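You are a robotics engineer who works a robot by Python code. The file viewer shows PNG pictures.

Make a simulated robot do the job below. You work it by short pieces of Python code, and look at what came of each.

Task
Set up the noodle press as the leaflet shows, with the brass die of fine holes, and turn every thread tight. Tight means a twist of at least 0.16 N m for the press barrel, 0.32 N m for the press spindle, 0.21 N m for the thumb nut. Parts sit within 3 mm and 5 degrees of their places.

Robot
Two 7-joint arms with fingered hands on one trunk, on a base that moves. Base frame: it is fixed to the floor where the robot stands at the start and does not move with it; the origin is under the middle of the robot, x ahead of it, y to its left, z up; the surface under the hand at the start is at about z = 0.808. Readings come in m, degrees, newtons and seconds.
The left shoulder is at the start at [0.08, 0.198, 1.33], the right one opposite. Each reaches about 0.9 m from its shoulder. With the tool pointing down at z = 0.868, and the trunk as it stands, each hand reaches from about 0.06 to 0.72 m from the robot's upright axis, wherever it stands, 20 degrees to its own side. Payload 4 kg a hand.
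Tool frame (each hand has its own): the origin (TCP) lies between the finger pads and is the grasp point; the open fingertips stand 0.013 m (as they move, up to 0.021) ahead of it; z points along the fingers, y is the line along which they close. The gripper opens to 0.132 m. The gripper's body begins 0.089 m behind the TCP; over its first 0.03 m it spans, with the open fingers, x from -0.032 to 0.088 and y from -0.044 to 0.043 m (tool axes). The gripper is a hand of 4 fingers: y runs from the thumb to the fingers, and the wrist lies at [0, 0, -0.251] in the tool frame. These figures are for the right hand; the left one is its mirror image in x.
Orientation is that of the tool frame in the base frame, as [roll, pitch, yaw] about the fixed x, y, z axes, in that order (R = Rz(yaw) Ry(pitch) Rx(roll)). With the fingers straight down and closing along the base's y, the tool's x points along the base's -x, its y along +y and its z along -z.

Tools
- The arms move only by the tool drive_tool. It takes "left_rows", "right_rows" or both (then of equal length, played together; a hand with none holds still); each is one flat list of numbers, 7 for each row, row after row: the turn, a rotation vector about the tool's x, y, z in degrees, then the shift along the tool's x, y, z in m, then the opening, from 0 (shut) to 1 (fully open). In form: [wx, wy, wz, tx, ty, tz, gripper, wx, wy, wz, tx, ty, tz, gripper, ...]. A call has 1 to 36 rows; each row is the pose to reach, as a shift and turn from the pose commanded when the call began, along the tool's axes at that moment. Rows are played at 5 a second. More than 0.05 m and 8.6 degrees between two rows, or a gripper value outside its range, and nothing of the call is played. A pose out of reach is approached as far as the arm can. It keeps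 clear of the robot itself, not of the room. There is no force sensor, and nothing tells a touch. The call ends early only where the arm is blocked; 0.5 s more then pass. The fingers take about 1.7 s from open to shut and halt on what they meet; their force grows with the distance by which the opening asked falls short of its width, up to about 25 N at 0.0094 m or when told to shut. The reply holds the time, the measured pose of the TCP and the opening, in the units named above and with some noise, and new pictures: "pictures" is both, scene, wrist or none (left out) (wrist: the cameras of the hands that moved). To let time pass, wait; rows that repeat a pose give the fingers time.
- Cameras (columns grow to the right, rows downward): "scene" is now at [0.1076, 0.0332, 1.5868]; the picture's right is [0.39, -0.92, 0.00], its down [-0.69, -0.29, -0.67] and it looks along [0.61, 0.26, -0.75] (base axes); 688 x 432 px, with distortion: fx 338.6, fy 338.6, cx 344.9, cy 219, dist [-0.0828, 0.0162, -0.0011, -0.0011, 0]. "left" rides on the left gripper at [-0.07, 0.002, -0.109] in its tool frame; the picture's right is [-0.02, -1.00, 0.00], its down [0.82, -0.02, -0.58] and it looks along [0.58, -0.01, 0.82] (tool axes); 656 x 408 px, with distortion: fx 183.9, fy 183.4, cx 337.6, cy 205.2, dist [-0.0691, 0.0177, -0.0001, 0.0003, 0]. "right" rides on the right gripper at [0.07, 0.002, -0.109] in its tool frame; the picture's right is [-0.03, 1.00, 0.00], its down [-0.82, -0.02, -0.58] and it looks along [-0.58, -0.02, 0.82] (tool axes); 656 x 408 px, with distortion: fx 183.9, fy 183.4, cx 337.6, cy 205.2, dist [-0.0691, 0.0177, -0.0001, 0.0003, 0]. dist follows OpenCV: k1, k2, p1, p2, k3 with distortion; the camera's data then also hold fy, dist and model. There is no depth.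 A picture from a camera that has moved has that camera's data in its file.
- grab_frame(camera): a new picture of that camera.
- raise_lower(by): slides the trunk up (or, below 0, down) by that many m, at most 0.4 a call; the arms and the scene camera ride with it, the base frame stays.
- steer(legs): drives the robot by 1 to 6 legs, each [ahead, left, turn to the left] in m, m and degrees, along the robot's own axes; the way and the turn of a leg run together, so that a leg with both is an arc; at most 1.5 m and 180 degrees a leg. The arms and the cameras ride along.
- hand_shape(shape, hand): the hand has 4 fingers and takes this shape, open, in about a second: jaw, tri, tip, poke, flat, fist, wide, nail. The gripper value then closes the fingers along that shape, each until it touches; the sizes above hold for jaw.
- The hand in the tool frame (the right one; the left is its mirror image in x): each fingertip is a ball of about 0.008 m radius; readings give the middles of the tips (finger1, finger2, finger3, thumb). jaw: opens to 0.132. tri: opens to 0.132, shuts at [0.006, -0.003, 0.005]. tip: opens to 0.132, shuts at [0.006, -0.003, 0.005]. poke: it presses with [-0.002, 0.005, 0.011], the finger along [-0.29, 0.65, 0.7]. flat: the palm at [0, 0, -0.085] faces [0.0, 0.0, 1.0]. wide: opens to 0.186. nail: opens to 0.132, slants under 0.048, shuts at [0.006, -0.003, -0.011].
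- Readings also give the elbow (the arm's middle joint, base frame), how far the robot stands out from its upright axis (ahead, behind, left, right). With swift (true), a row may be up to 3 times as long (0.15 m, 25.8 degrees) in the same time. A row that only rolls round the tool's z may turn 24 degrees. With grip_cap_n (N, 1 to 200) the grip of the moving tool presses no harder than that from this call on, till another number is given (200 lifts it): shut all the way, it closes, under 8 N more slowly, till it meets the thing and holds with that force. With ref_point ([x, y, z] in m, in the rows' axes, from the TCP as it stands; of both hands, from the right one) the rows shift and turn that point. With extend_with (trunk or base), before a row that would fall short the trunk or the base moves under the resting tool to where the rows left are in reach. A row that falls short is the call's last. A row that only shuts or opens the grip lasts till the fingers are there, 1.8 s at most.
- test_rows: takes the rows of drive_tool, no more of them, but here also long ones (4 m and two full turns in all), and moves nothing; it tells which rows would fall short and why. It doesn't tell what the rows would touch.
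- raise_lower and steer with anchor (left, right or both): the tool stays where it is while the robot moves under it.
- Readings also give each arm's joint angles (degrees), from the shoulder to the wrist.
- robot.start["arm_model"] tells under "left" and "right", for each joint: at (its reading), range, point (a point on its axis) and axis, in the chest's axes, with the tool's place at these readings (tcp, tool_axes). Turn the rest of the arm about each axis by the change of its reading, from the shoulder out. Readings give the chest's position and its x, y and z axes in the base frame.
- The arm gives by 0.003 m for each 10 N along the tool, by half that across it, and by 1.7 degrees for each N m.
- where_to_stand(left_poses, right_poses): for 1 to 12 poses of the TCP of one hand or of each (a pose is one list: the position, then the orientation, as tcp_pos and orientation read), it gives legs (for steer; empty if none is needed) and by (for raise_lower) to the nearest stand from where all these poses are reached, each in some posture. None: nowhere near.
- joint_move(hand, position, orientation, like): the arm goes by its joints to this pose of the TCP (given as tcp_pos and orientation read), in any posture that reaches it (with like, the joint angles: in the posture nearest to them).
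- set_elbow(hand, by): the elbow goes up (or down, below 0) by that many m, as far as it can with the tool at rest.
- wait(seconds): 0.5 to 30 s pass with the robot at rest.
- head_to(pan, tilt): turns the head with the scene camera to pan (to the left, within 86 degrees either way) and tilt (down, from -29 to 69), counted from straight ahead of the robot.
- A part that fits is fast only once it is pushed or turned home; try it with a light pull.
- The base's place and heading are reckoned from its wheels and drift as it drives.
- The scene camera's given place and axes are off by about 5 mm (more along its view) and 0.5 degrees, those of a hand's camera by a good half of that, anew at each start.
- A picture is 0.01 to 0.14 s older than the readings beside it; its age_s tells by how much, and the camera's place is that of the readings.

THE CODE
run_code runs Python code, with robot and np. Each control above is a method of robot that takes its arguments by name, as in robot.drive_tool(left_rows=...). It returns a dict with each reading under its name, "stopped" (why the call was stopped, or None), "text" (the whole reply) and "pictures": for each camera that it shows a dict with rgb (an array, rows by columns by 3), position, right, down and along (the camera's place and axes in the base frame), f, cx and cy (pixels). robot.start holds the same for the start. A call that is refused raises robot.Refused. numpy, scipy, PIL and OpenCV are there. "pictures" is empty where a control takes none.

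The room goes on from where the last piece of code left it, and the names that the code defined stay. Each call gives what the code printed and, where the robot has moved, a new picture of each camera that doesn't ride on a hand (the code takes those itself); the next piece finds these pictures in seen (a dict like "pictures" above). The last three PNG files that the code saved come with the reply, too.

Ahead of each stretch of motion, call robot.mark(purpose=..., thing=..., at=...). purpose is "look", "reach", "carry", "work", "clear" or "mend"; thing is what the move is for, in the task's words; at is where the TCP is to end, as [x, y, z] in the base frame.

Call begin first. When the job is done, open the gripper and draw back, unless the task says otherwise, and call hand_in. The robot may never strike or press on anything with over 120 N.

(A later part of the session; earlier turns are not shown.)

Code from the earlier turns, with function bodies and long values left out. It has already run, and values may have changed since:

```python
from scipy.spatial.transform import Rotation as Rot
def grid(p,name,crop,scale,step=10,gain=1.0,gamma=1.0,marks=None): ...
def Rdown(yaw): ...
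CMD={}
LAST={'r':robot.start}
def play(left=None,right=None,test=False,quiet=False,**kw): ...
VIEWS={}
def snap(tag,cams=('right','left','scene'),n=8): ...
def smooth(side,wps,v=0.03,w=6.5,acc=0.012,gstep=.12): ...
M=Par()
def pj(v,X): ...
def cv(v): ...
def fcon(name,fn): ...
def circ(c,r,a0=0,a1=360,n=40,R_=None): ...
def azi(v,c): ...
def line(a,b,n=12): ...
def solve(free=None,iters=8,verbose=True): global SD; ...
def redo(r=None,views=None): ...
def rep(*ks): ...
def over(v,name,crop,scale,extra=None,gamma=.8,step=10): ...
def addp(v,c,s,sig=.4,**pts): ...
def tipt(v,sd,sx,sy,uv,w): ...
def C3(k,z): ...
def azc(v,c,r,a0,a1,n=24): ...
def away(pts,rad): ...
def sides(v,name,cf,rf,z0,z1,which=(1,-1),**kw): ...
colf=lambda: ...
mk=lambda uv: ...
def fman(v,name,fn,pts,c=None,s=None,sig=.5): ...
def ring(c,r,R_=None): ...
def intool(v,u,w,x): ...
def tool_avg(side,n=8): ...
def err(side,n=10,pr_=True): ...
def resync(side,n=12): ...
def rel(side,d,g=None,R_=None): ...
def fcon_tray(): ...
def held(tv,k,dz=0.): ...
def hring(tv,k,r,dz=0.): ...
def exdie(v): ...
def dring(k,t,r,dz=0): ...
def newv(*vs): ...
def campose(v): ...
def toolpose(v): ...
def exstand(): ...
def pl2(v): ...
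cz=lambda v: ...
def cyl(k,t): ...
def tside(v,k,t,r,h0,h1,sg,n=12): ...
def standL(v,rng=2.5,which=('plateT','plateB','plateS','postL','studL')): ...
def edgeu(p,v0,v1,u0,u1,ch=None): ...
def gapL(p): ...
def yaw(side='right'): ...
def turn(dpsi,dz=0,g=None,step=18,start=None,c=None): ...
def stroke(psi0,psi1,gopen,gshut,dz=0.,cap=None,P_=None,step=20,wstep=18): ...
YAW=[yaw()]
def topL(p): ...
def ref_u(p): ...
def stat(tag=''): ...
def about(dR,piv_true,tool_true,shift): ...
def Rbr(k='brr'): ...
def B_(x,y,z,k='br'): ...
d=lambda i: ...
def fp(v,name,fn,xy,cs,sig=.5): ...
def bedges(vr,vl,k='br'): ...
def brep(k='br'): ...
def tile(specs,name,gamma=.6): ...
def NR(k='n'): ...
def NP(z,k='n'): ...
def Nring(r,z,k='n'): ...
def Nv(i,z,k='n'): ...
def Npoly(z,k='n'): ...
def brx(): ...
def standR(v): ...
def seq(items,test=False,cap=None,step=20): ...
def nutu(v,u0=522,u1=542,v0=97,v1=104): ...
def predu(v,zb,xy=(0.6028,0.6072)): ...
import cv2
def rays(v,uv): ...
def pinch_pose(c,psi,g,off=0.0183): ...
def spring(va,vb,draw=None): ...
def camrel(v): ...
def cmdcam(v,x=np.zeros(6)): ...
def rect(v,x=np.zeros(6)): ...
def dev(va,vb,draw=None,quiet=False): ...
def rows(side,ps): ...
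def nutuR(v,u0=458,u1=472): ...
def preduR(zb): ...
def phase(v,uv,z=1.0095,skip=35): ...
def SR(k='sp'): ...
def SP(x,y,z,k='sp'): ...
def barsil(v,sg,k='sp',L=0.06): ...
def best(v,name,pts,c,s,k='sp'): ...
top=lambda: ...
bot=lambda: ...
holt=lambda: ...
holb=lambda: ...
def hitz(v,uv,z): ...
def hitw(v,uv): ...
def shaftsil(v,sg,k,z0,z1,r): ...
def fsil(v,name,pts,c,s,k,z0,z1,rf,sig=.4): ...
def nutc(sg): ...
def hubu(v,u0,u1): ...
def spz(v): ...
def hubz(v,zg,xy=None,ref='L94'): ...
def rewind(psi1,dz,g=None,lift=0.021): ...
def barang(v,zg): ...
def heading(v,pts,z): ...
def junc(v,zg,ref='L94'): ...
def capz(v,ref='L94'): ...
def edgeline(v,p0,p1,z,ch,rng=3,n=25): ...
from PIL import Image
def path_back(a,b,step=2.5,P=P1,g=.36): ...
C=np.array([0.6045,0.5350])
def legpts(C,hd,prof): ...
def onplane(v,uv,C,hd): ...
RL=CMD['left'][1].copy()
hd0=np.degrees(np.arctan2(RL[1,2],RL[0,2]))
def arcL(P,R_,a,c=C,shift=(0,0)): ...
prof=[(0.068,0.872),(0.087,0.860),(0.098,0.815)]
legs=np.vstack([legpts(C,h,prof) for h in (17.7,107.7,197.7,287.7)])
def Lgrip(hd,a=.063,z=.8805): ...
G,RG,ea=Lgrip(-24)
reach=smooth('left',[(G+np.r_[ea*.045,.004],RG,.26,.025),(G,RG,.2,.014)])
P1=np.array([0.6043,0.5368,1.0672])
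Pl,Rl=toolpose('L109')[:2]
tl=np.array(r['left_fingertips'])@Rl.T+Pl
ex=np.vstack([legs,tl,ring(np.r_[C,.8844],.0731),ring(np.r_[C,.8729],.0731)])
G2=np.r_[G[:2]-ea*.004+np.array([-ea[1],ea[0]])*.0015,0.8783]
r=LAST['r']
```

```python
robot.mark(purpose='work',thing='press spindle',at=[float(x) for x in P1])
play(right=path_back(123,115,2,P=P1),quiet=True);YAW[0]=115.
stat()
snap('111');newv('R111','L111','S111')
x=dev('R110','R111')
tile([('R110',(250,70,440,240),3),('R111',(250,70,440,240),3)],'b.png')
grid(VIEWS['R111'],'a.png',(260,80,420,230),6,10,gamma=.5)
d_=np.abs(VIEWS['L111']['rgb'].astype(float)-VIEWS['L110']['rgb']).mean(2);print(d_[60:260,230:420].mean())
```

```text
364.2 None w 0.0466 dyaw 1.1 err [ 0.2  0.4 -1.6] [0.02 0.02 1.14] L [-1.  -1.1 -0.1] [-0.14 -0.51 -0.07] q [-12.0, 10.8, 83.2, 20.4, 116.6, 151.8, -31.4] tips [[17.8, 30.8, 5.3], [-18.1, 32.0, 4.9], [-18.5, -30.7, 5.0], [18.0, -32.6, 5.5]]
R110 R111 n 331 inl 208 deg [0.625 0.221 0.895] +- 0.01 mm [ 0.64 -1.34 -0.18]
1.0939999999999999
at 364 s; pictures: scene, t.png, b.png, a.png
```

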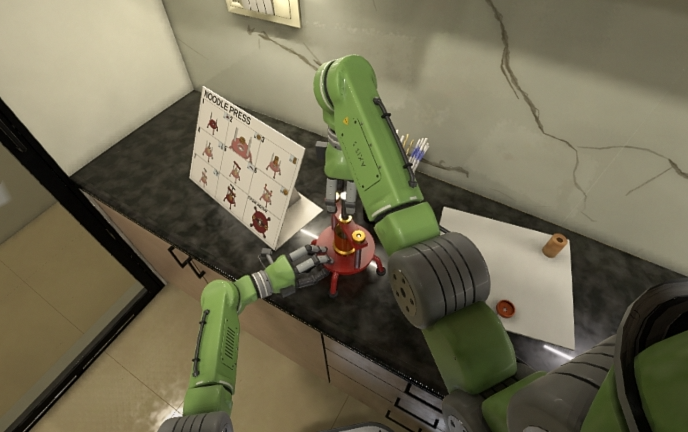

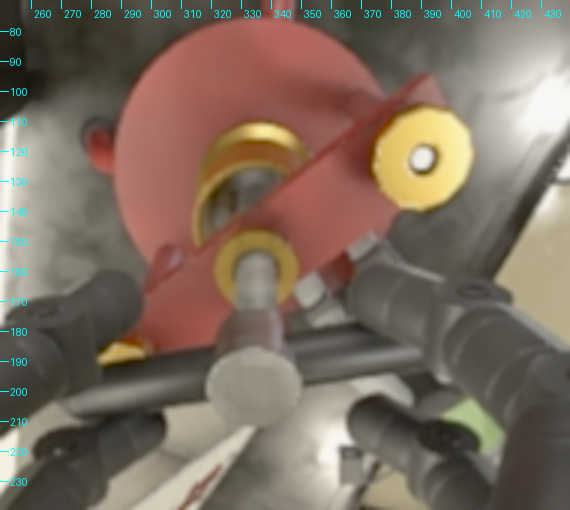

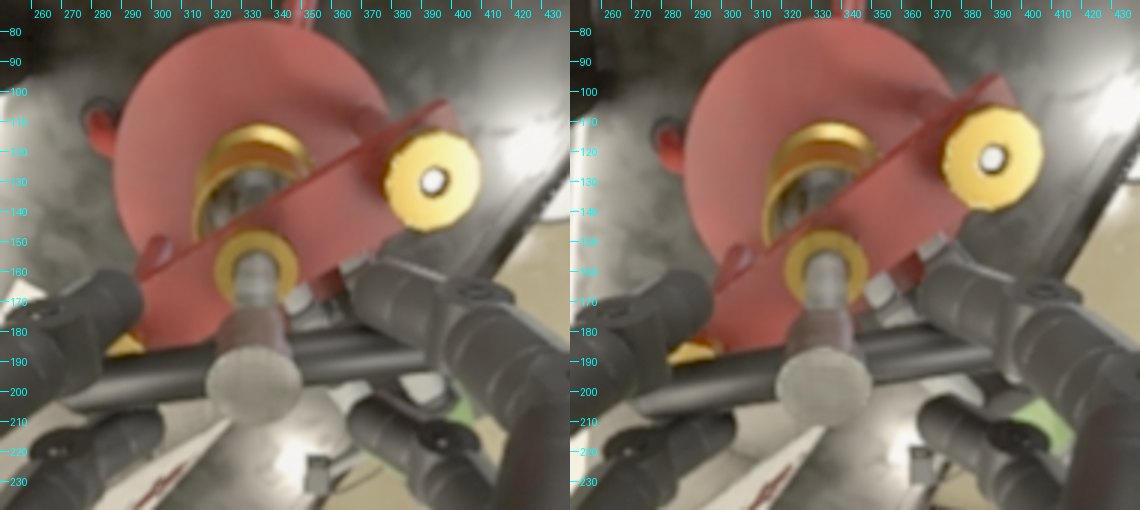

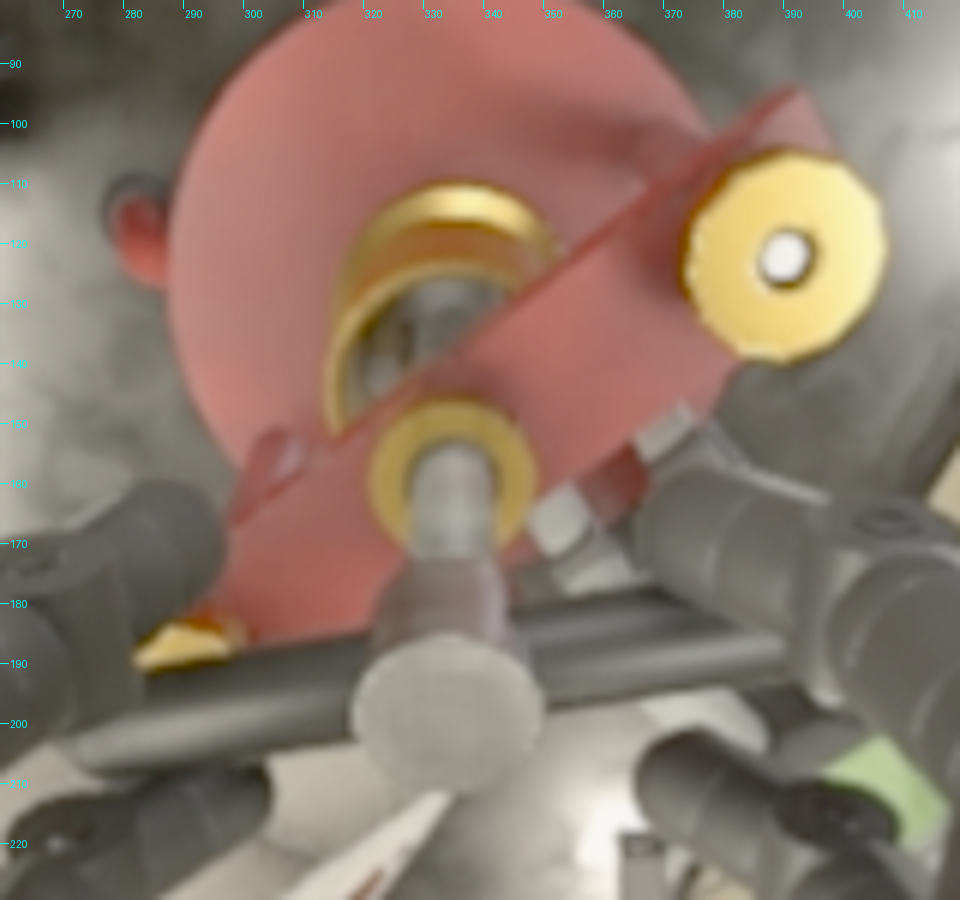

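```python
print('bar',heading('R111',[(303,206.7),(388,193.3)],1.0625),heading('R111',[(300,187),(368,177.5)],1.0625),'bridge',heading('R111',[(298,167.3),(391,94.3)],.9935))
print('107 bar',heading('R107',[(300,199),(378,195.5)],1.0625),'bridge',heading('R107',[(312,157),(404,95)],0.9935))
for a in ('R107','R108'): x=dev(a,'R111')
x=dev('R107','R110')
```

```text
bar 35.437261887545304 33.598635184411535 bridge 62.582957578581286
107 bar 32.42140207484405 bridge 63.48742468767408
R107 R111 n 169 inl 79 deg [-0.12   0.263  1.337] +- 0.033 mm [-0.    2.91 -0.83]
R108 R111 n 178 inl 126 deg [ 0.223 -0.018  2.173] +- 0.013 mm [-0.4   1.22 -0.03]
R107 R110 n 445 inl 255 deg [-0.249  0.02   0.543] +- 0.009 mm [-0.98  2.01  0.53]
at 364 s; pictures: none, as the robot has not moved
```

```python
play(right=path_back(115,112.5,1.25,P=P1),quiet=True);YAW[0]=112.5
stat()
snap('112');newv('R112','L112','S112')
x=dev('R111','R112');x=dev('R110','R112')
grid(VIEWS['R112'],'a.png',(260,80,420,230),6,10,gamma=.5)
d_=np.abs(VIEWS['L112']['rgb'].astype(float)-VIEWS['L110']['rgb']).mean(2);print(d_[60:260,230:420].mean())
```

```text
364.9 None w 0.0469 dyaw 1.2 err [-0.5  0.  -1.6] [-0.11  0.36  1.36] L [-1.  -1.1 -0.1] [-0.14 -0.51 -0.07] q [-12.0, 11.0, 82.9, 20.5, 116.1, 152.6, -29.7] tips [[17.8, 30.8, 5.3], [-18.1, 32.0, 4.9], [-18.4, -32.4, 4.6], [18.0, -32.6, 5.5]]
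R111 R112 n 447 inl 283 deg [-0.217  0.028  0.553] +- 0.009 mm [-1.28  0.21 -0.14]
R110 R112 n 183 inl 88 deg [0.453 0.52  1.363] +- 0.02 mm [ 0.98 -1.21  0.06]
1.4914912280701753
at 365 s; pictures: scene, a.png
```

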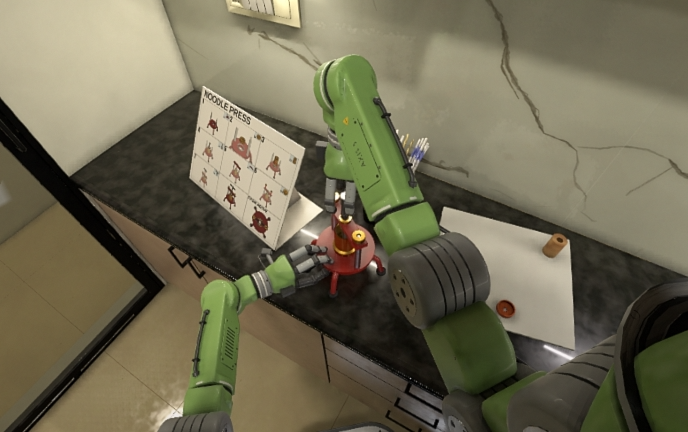

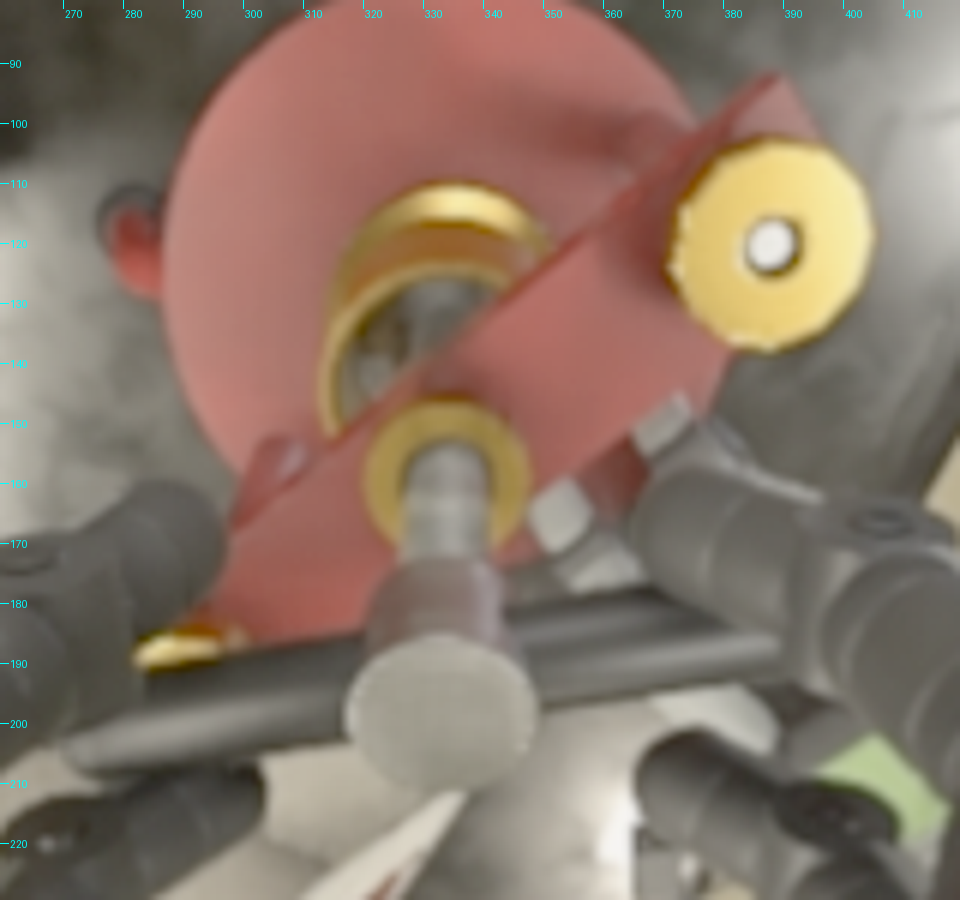

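```python
PB=np.array([0.745,0.385,1.092])
ps=[(P1,Rdown(117),.36),(P1,Rdown(121),.36)]
CM=list(CMD['right']);CMD['right']=list(ps[-1])
ps+=smooth('right',[(P1+[0,0,.03],Rdown(121),.36,.012),(P1+[.03,-.025,.032],Rdown(118),.42,.025),(PB,Rdown(100),.6,.035)])
CMD['right']=CM
print(len(ps),[tuple(p[0].round(3)) for p in ps])
r=robot.test_rows(right_rows=rows('right',ps));print(r['text'])
if 'every row is in reach' in r['text']:
    robot.mark(purpose='clear',thing='press spindle',at=[float(x) for x in PB])
    play(right=ps,quiet=True);YAW[0]=100.
    stat()
    snap('113');newv('R113','L113','S113')
    grid(VIEWS['S113'],'a.png',(270,160,400,320),6,10,gamma=.7)
    grid(VIEWS['R113'],'b.png',(0,0,656,408),1.6,50,gamma=.7)
```

```text
13 [(np.float64(0.604), np.float64(0.537), np.float64(1.067)), (np.float64(0.604), np.float64(0.537), np.float64(1.067)), (np.float64(0.604), np.float64(0.537), np.float64(1.071)), (np.float64(0.604), np.float64(0.537), np.float64(1.082)), (np.float64(0.604), np.float64(0.537), np.float64(1.093)), (np.float64(0.615), np.float64(0.528), np.float64(1.098)), (np.float64(0.633), np.float64(0.513), np.float64(1.099)), (np.float64(0.653), np.float64(0.49), np.float64(1.098)), (np.float64(0.674), np.float64(0.466), np.float64(1.097)), (np.float64(0.696), np.float64(0.442), np.float64(1.095)), (np.float64(0.717), np.float64(0.418), np.float64(1.094)), (np.float64(0.738), np.float64(0.393), np.float64(1.092)), (np.float64(0.745), np.float64(0.385), np.float64(1.092))]
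every row is in reach
right fingertips at the last pose, as now bent (base frame): [[0.718, 0.363, 1.086], [0.71, 0.398, 1.086], [0.773, 0.409, 1.086], [0.78, 0.373, 1.085]]
 368.0 None w 0.0792 dyaw 0.2 err [-0.4  1.9 -1.2] [-0.15 -0.02  0.29] L [-1.  -1.  -0.2] [-0.16 -0.52 -0.07] q [12.4, 9.9, 89.0, 17.8, 110.8, 158.4, -45.8] tips [[17.9, 48.2, 4.8], [-18.1, 47.1, 4.6], [-18.4, -46.7, 5.2], [17.5, -48.0, 6.3]]
at 368 s; pictures: scene, a.png, b.png
```

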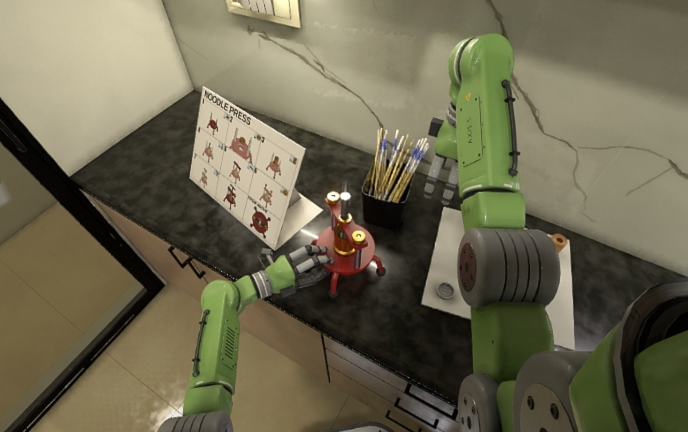

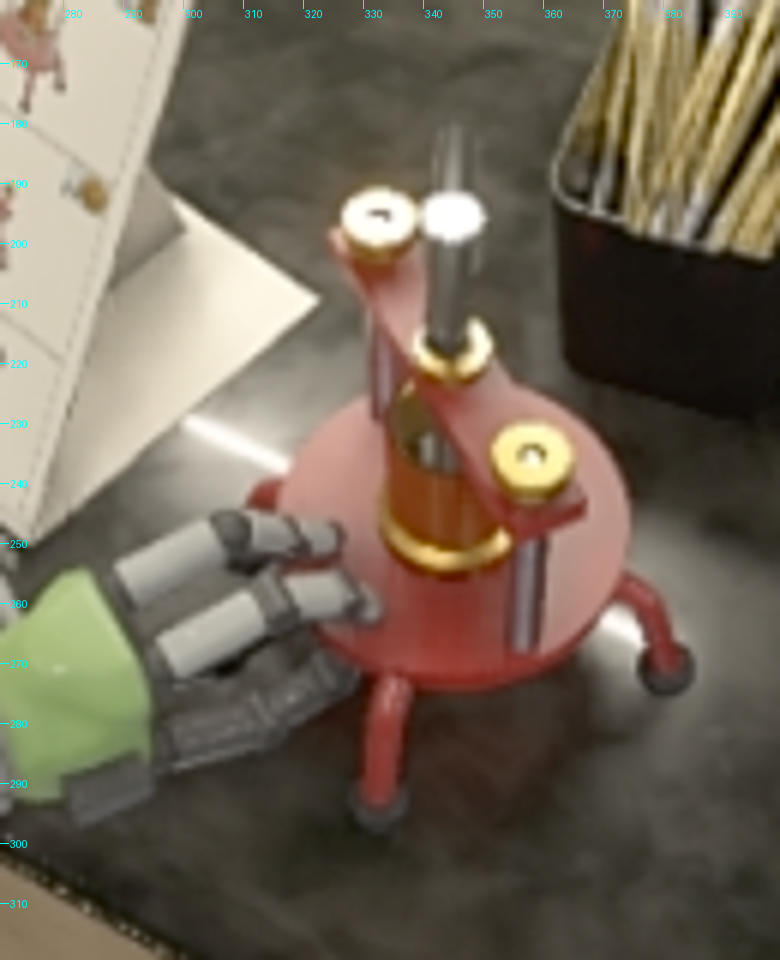

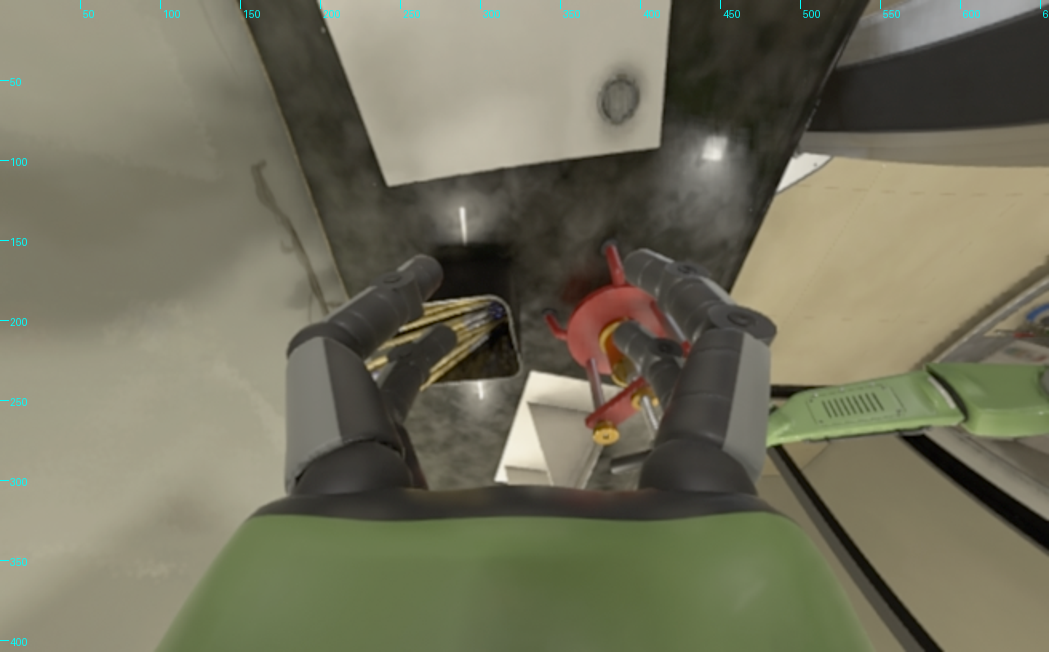

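```python
Pend,_=arcL(G2,RG,33)
robot.mark(purpose='mend',thing='noodle press stand',at=[float(x) for x in Pend])
arc=[(*arcL(G2,RG,a),0.) for a in (1,3,5.5,8,10.5,12.5,14)]
play(left=arc,quiet=True)
stat();r=LAST['r'];print(r['left_gripper_width'],r['left_fingertips'],r['left_joint angles'])
snap('114');newv('R114','L114','S114')
tile([('L113',(250,50,420,270),3),('L114',(250,50,420,270),3)],'a.png')
tile([('S113',(270,170,400,310),4),('S114',(270,170,400,310),4)],'b.png',gamma=.8)
```

```text
369.8 None w 0.0792 dyaw -0.2 err [-1.2  3.4 -0.6] [-0.1  -0.01 -0.08] L [0.3 4.4 1.6] [-0.25 -0.3  -0.55] q [12.5, 9.7, 89.3, 17.8, 110.7, 158.6, -45.6] tips [[17.9, 48.2, 4.8], [-18.1, 47.1, 4.6], [-18.4, -46.7, 5.2], [17.5, -48.0, 6.3]]
0.0113 [[-0.0178, 0.0122, 0.0044], [0.0181, 0.0121, 0.003], [0.0183, -0.0087, 0.0019], [-0.0189, -0.0099, 0.0042]] [-7.1, -8.1, 9.8, 76.9, 104.8, -57.1, 96.8]
at 370 s; pictures: scene, a.png, t.png, b.png
```

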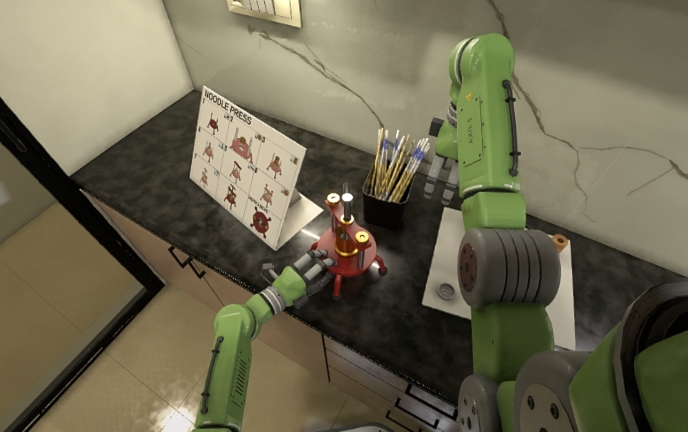

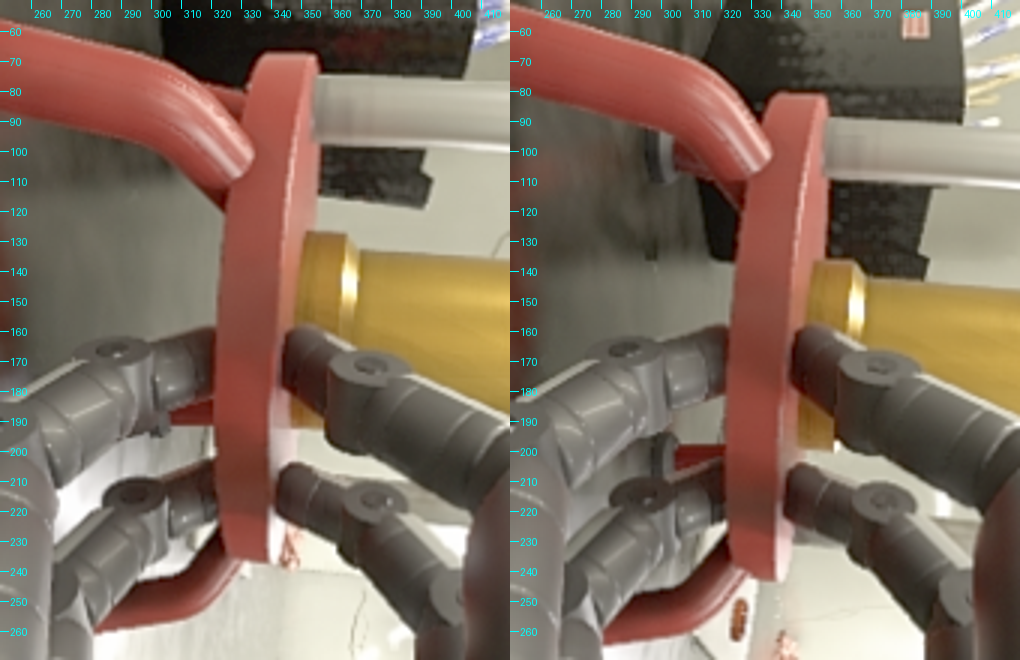

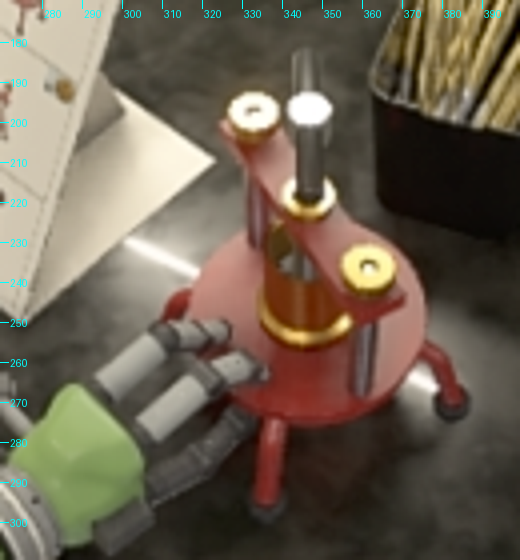

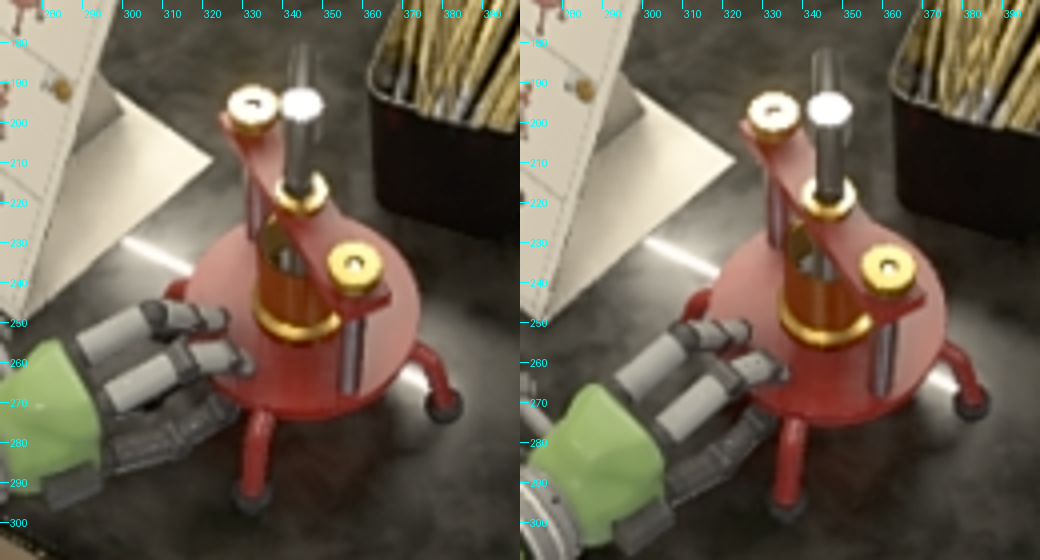

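```python
def nuts(v,guess):
    "centres of the two thumb nuts' bright tops, and the press's heading and centre"
    im=VIEWS[v]['rgb'].astype(float);out=[]
    for u,w in guess:
        for it in range(3):
            U_,W_=np.meshgrid(np.arange(int(u)-9,int(u)+11),np.arange(int(w)-8,int(w)+10));m=np.clip((im[W_,U_,1]-170)/30,0,1)*(((U_-u)/8)**2+((W_-w)/7)**2<1)
            from scipy.ndimage import binary_fill_holes
            m=np.maximum(m,binary_fill_holes(m>.5));u=(m*U_).sum()/m.sum();w=(m*W_).sum()/m.sum()
        out.append((u,w))
    E=hitz(v,out,1.010);return np.round(out,1).tolist(),round(np.degrees(np.arctan2(*(E[0]-E[1])[[1,0]])),1),E.mean(0).round(4),np.linalg.norm(E[0]-E[1]).round(4)
print(nuts('S113',[(332.5,195),(358,235.5)]))
print(nuts('S114',[(333,197),(361.5,236)]))
for k in ['S89','S94','S95']:
    print(k,pj(k,np.array([M['tipL'],M['tipR']])).round(1))
    try: print(nuts(k,pj(k,np.array([M['tipL'],M['tipR']]))))
    except Exception as e: print(e)
```

```text
([[332.9, 195.7], [358.3, 235.3]], np.float64(62.6), array([0.6042, 0.5342, 1.01  ]), np.float64(0.1234))
([[333.0, 197.3], [361.7, 236.1]], np.float64(66.0), array([0.6031, 0.5312, 1.01  ]), np.float64(0.1239))
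S89 [[319.  201.6]
 [367.4 223.2]]
([[318.8, 201.2], [366.7, 223.5]], np.float64(95.3), array([0.6076, 0.5457, 1.01  ]), np.float64(0.1238))
S94 [[319.1 200.4]
 [367.7 222. ]]
([[318.5, 200.2], [366.9, 222.5]], np.float64(95.4), array([0.6071, 0.5458, 1.01  ]), np.float64(0.1242))
S95 [[319.  200.5]
 [367.6 222.1]]
([[318.5, 200.2], [366.9, 222.4]], np.float64(95.4), array([0.6074, 0.5458, 1.01  ]), np.float64(0.1244))
at 370 s; pictures: none, as the robot has not moved
```

```python
Pc,Rc=CMD['left'][0].copy(),CMD['left'][1].copy();ICR=np.array([0.652,0.5225])
def arc2(t): 
    P,_=arcL(Pc,Rc,13.5*t,ICR);_,R_=arcL(Pc,Rc,14.5*t);return (P,R_,0.)
arc=[arc2(t) for t in (.05,.16,.29,.42,.55,.68,.81,.93,1)]
print(arc[-1][0],arc[-1][0]-arc[-1][1][:,2]*.251)
r=robot.test_rows(left_rows=rows('left',arc));print(r['text'])
if 'every row is in reach' in r['text']:
    robot.mark(purpose='mend',thing='noodle press stand',at=[float(x) for x in arc[-1][0]])
    play(left=arc,quiet=True)
    stat();r=LAST['r'];print(r['left_gripper_width'],r['left_fingertips'],r['left_joint angles'])
    snap('115');newv('R115','L115','S115')
    tile([('L114',(250,50,420,270),3),('L115',(250,50,420,270),3)],'a.png')
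    tile([('S114',(270,170,400,310),4),('S115',(270,170,400,310),4)],'b.png',gamma=.8)
```

```text
[0.5441 0.5185 0.8783] [0.2965 0.499  0.9144]
every row is in reach
left fingertips at the last pose, as now bent (base frame): [[0.545, 0.535, 0.865], [0.547, 0.499, 0.865], [0.549, 0.499, 0.886], [0.548, 0.536, 0.887]]
 371.9 None w 0.0792 dyaw -0.2 err [-1.4  3.7 -0.5] [-0.12 -0.04 -0.08] L [-0.2  5.6  0.2] [-0.02 -0.43 -0.08] q [12.5, 9.8, 89.1, 17.8, 110.7, 158.6, -45.6] tips [[17.9, 48.2, 4.8], [-18.1, 47.1, 4.6], [-18.4, -46.7, 5.2], [17.5, -48.0, 6.3]]
0.0118 [[-0.0178, 0.0122, 0.0044], [0.0181, 0.0121, 0.003], [0.0178, -0.0095, 0.0017], [-0.019, -0.0088, 0.004]] [-21.8, -16.6, 8.8, 86.2, 105.1, -23.0, 82.9]
at 372 s; pictures: scene, a.png, t.png, b.png
```

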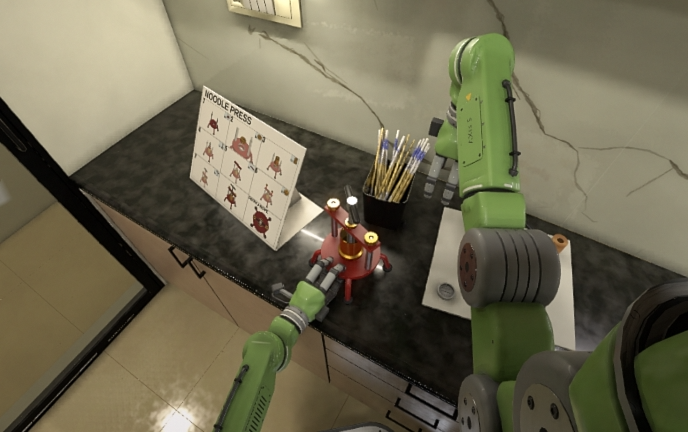

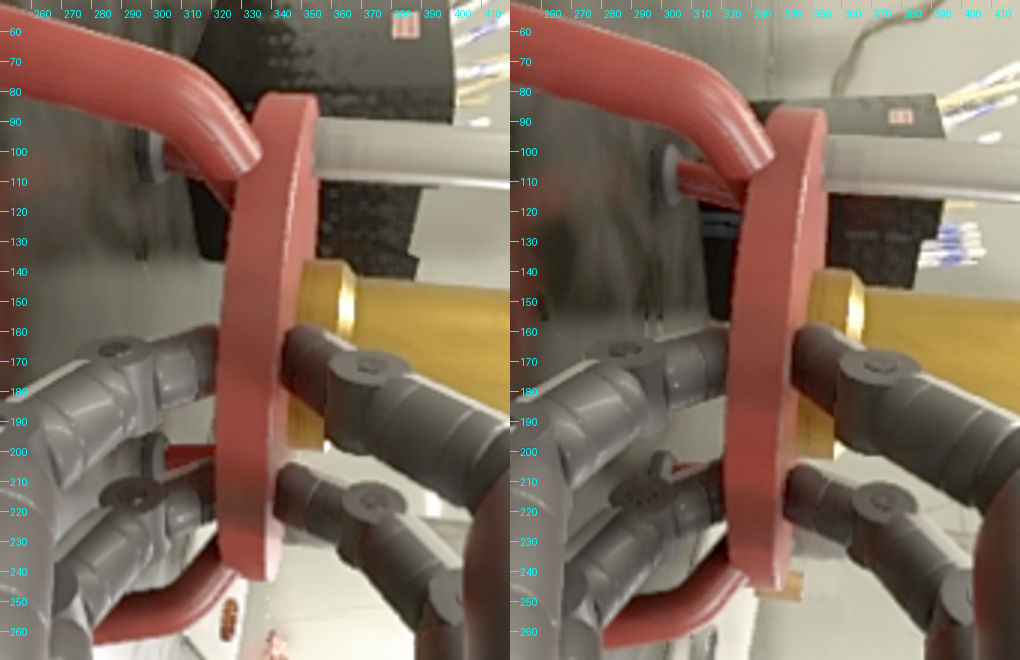

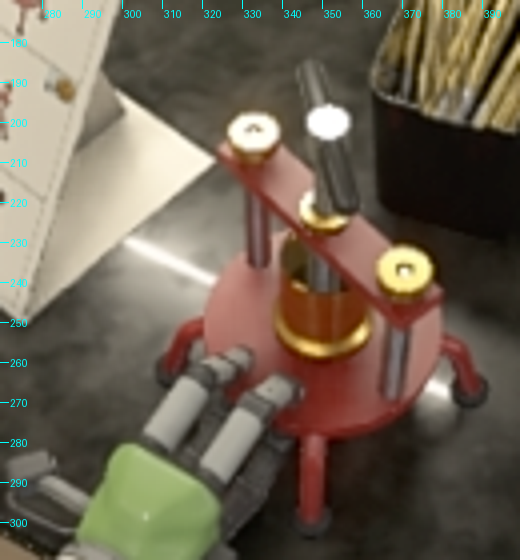

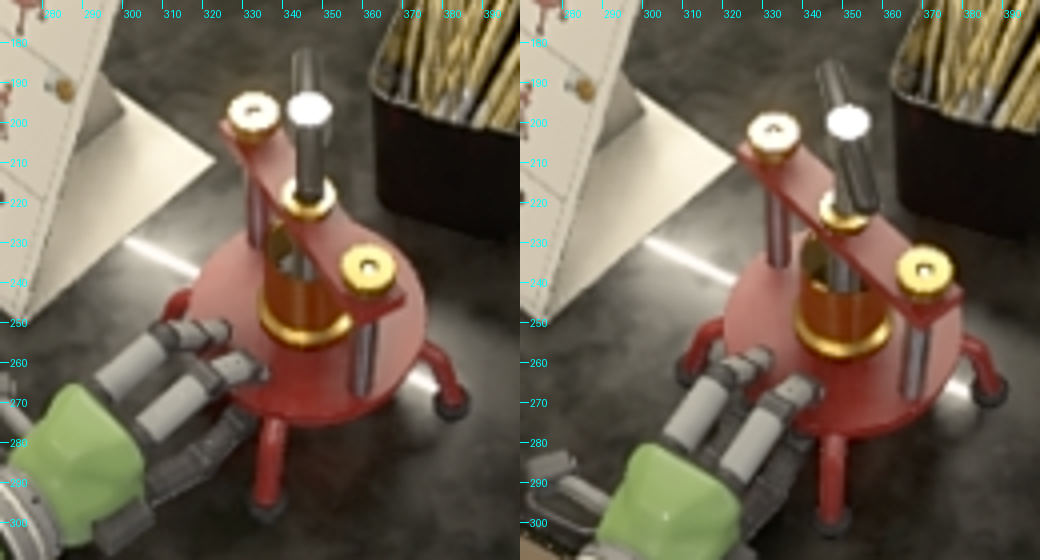

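```python
print(nuts('S115',[(333,202),(370.5,237)]))
print('handle',heading('S115',[(347,185.5),(355.7,221)],1.0625),heading('S113',[(344.7,181),(345,216)],1.0625))
ks=[k for k in VIEWS if k[0]=='S'];print(ks[:12])
p0=robot.start['pictures']['scene'];Image.fromarray(p0['rgb']).resize((1100,691),Image.BICUBIC).save('a.png')
print('start cam',p0['position'])
```

```text
([[332.9, 202.5], [370.6, 236.8]], np.float64(76.6), array([0.6012, 0.5187, 1.01  ]), np.float64(0.1233))
handle 45.86553484014706 36.23938622040572
['S4', 'S5', 'S6', 'S0', 'S1', 'S2', 'S3', 'S9', 'S10', 'S14', 'S15', 'S16']
start cam [0.1076 0.0332 1.5868]
at 372 s; pictures: a.png
```

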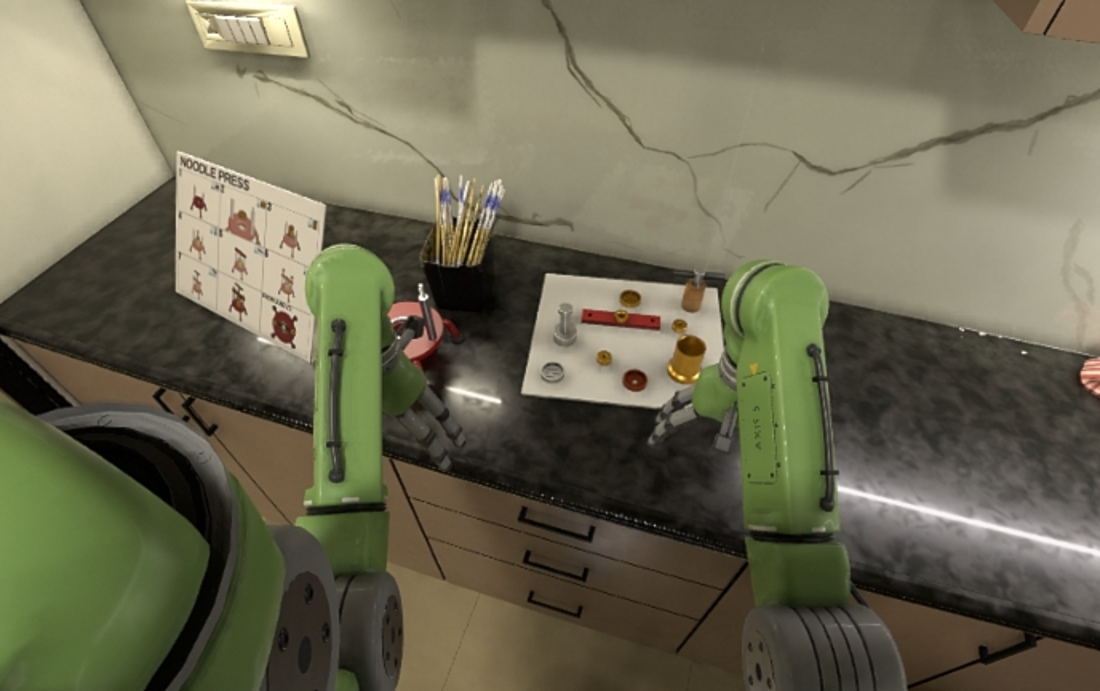

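```python
C0=np.array([0.609,0.545])
def model(Cc,h):
    out=[legpts(Cc,h+45+90*i,prof) for i in range(4)]+[ring(np.r_[Cc,.8844],.0731)]
    for s in (1,-1):
        p=Cc+s*.0612*np.array([np.cos(np.radians(h)),np.sin(np.radians(h))]);out.append(line(np.r_[p,.8844],np.r_[p,1.012],20))
    return np.vstack(out)
ex0=model(C0,96.3)
ims=[]
for k in ['S0','S1','S2','S3','S4','S5','S6','S9']:
    try:
        uv=pj(k,ex0);c=uv.mean(0).astype(int);crop=(c[0]-50,c[1]-55,c[0]+50,c[1]+50)
        grid(VIEWS[k],'t.png',crop,3.2,20,gamma=.75,marks=uv[::3]);ims.append(Image.open('t.png').copy());print(k,np.round(VIEWS[k]['position'],3))
    except Exception as e: print(k,e)
W=Image.new('RGB',(320*4,336*2))
for i,im in enumerate(ims): W.paste(im,(320*(i%4),336*(i//4)))
W.save('a.png')
```

```text
S0 [0.108 0.033 1.587]
S1 [0.109 0.034 1.588]
S2 [0.133 0.216 1.588]
S3 [0.231 0.269 1.583]
S4 [0.232 0.268 1.58 ]
S5 [0.232 0.269 1.583]
S6 [0.233 0.268 1.579]
S9 [0.232 0.27  1.587]
at 372 s; pictures: t.png, a.png
```

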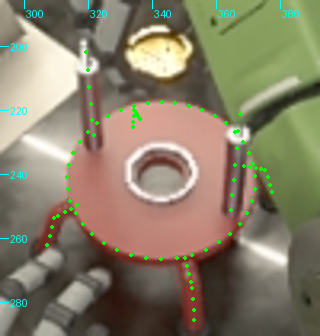

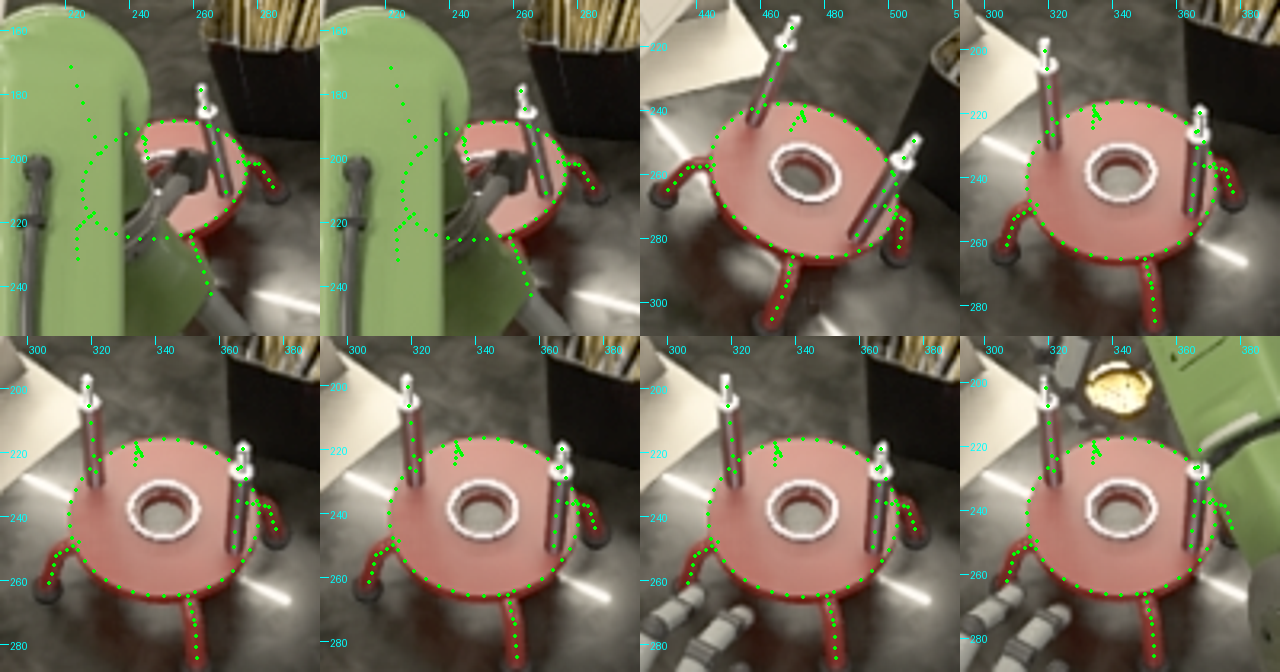

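```python
Pc,Rc=CMD['left'][0].copy(),CMD['left'][1].copy()
Pa=Pc+[0,.0055,0];PE=np.array([0.44,0.55,0.905])
ps=[(Pa,Rc,0.),(Pa,Rc,.27)]
CM=list(CMD['left']);CMD['left']=list(ps[-1])
ps+=smooth('left',[(Pa+[-.035,0,.004],Rc,.32,.018),(PE,Rot.from_euler('z',-5,degrees=True).as_matrix()@Rc,.5,.028)])
CMD['left']=CM
r=robot.test_rows(left_rows=rows('left',ps));print(len(ps),r['text'])
if 'every row is in reach' in r['text']:
    robot.mark(purpose='clear',thing='noodle press stand',at=[float(x) for x in PE])
    play(left=ps,quiet=True)
    stat();r=LAST['r'];print(r['left_gripper_width'],r['left_joint angles'])
    snap('116',n=12);newv('R116','L116','S116')
    print(nuts('S116',[(333,202),(370.5,237)]))
    grid(VIEWS['L116'],'a.png',(240,60,500,260),4,10,gamma=.8)
    grid(VIEWS['S116'],'b.png',(290,170,410,320),6,10,gamma=.8)
```

```text
9 every row is in reach
left fingertips at the last pose, as now bent (base frame): [[0.443, 0.566, 0.891], [0.441, 0.53, 0.891], [0.442, 0.53, 0.913], [0.446, 0.567, 0.912]]
 375.1 None w 0.0792 dyaw -0.2 err [-1.1  2.6 -1.3] [ 0.02  0.07 -0.11] L [-0.7  0.4 -0.4] [-0.2  -0.16  0.14] q [12.5, 10.2, 88.7, 17.8, 110.8, 158.5, -45.5] tips [[17.9, 48.2, 4.8], [-18.1, 47.1, 4.6], [-18.4, -46.7, 5.2], [17.5, -48.0, 6.3]]
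0.065 [3.9, -29.5, 13.7, 96.5, 102.7, -58.0, 100.2]
([[332.1, 202.3], [369.8, 236.3]], np.float64(76.9), array([0.6013, 0.5186, 1.01  ]), np.float64(0.1234))
at 375 s; pictures: scene, a.png, b.png
```

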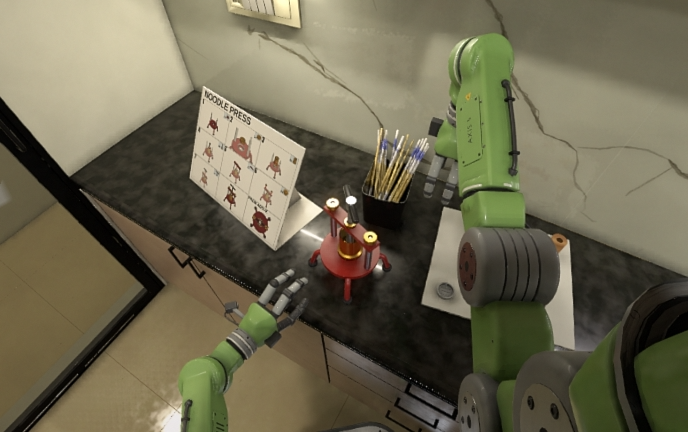

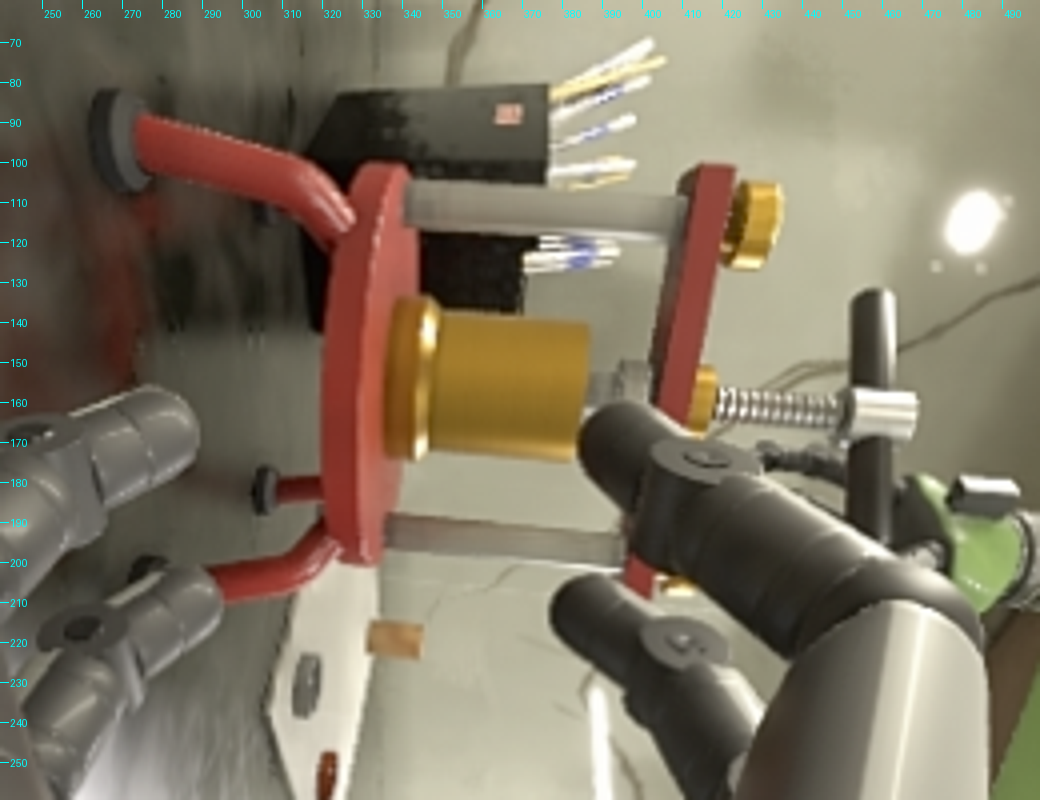

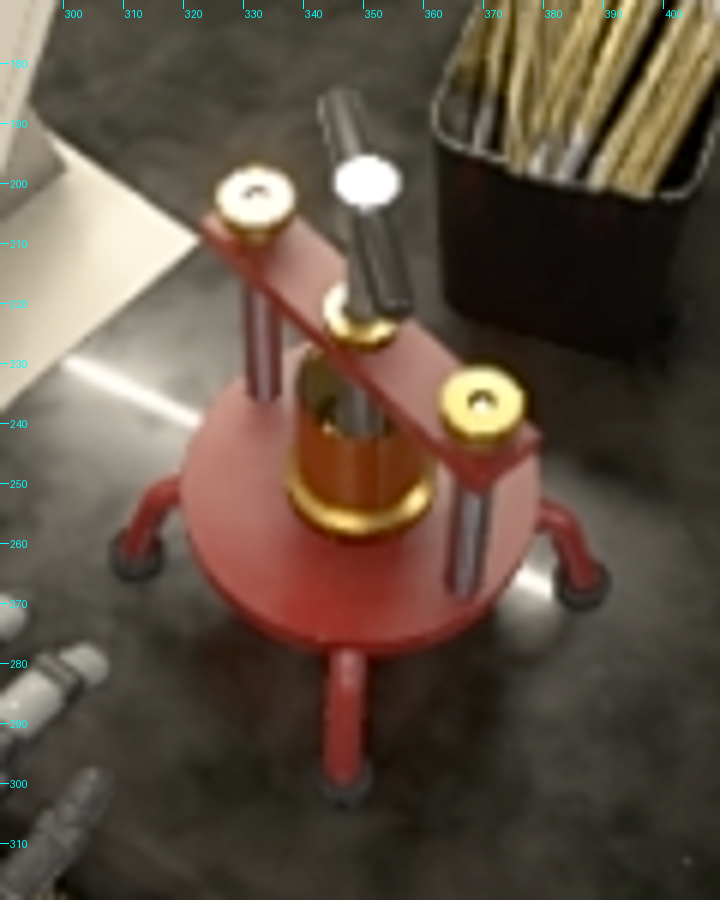

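```python
print('handle',heading('S116',[(345.8,185),(355,220.5)],1.0625))
tile([('S3',(180,70,600,350),1.45),('S116',(180,70,600,350),1.45)],'a.png',gamma=.85)
grid(VIEWS['R116'],'b.png',(150,0,520,320),2.8,50,gamma=.75)
# leaflet, flattened
src=np.float32([(203.5,86.5),(305.5,148),(275,249.5),(189.5,178)]);dst=np.float32([(0,0),(1100,0),(1100,800),(0,800)])
Hm=cv2.getPerspectiveTransform(src,dst);Image.fromarray(cv2.warpPerspective(VIEWS['S116']['rgb'],Hm,(1100,800),flags=cv2.INTER_CUBIC)).save('c.png')
```

```text
handle 46.52473909497999
at 375 s; pictures: a.png, b.png, c.png
```

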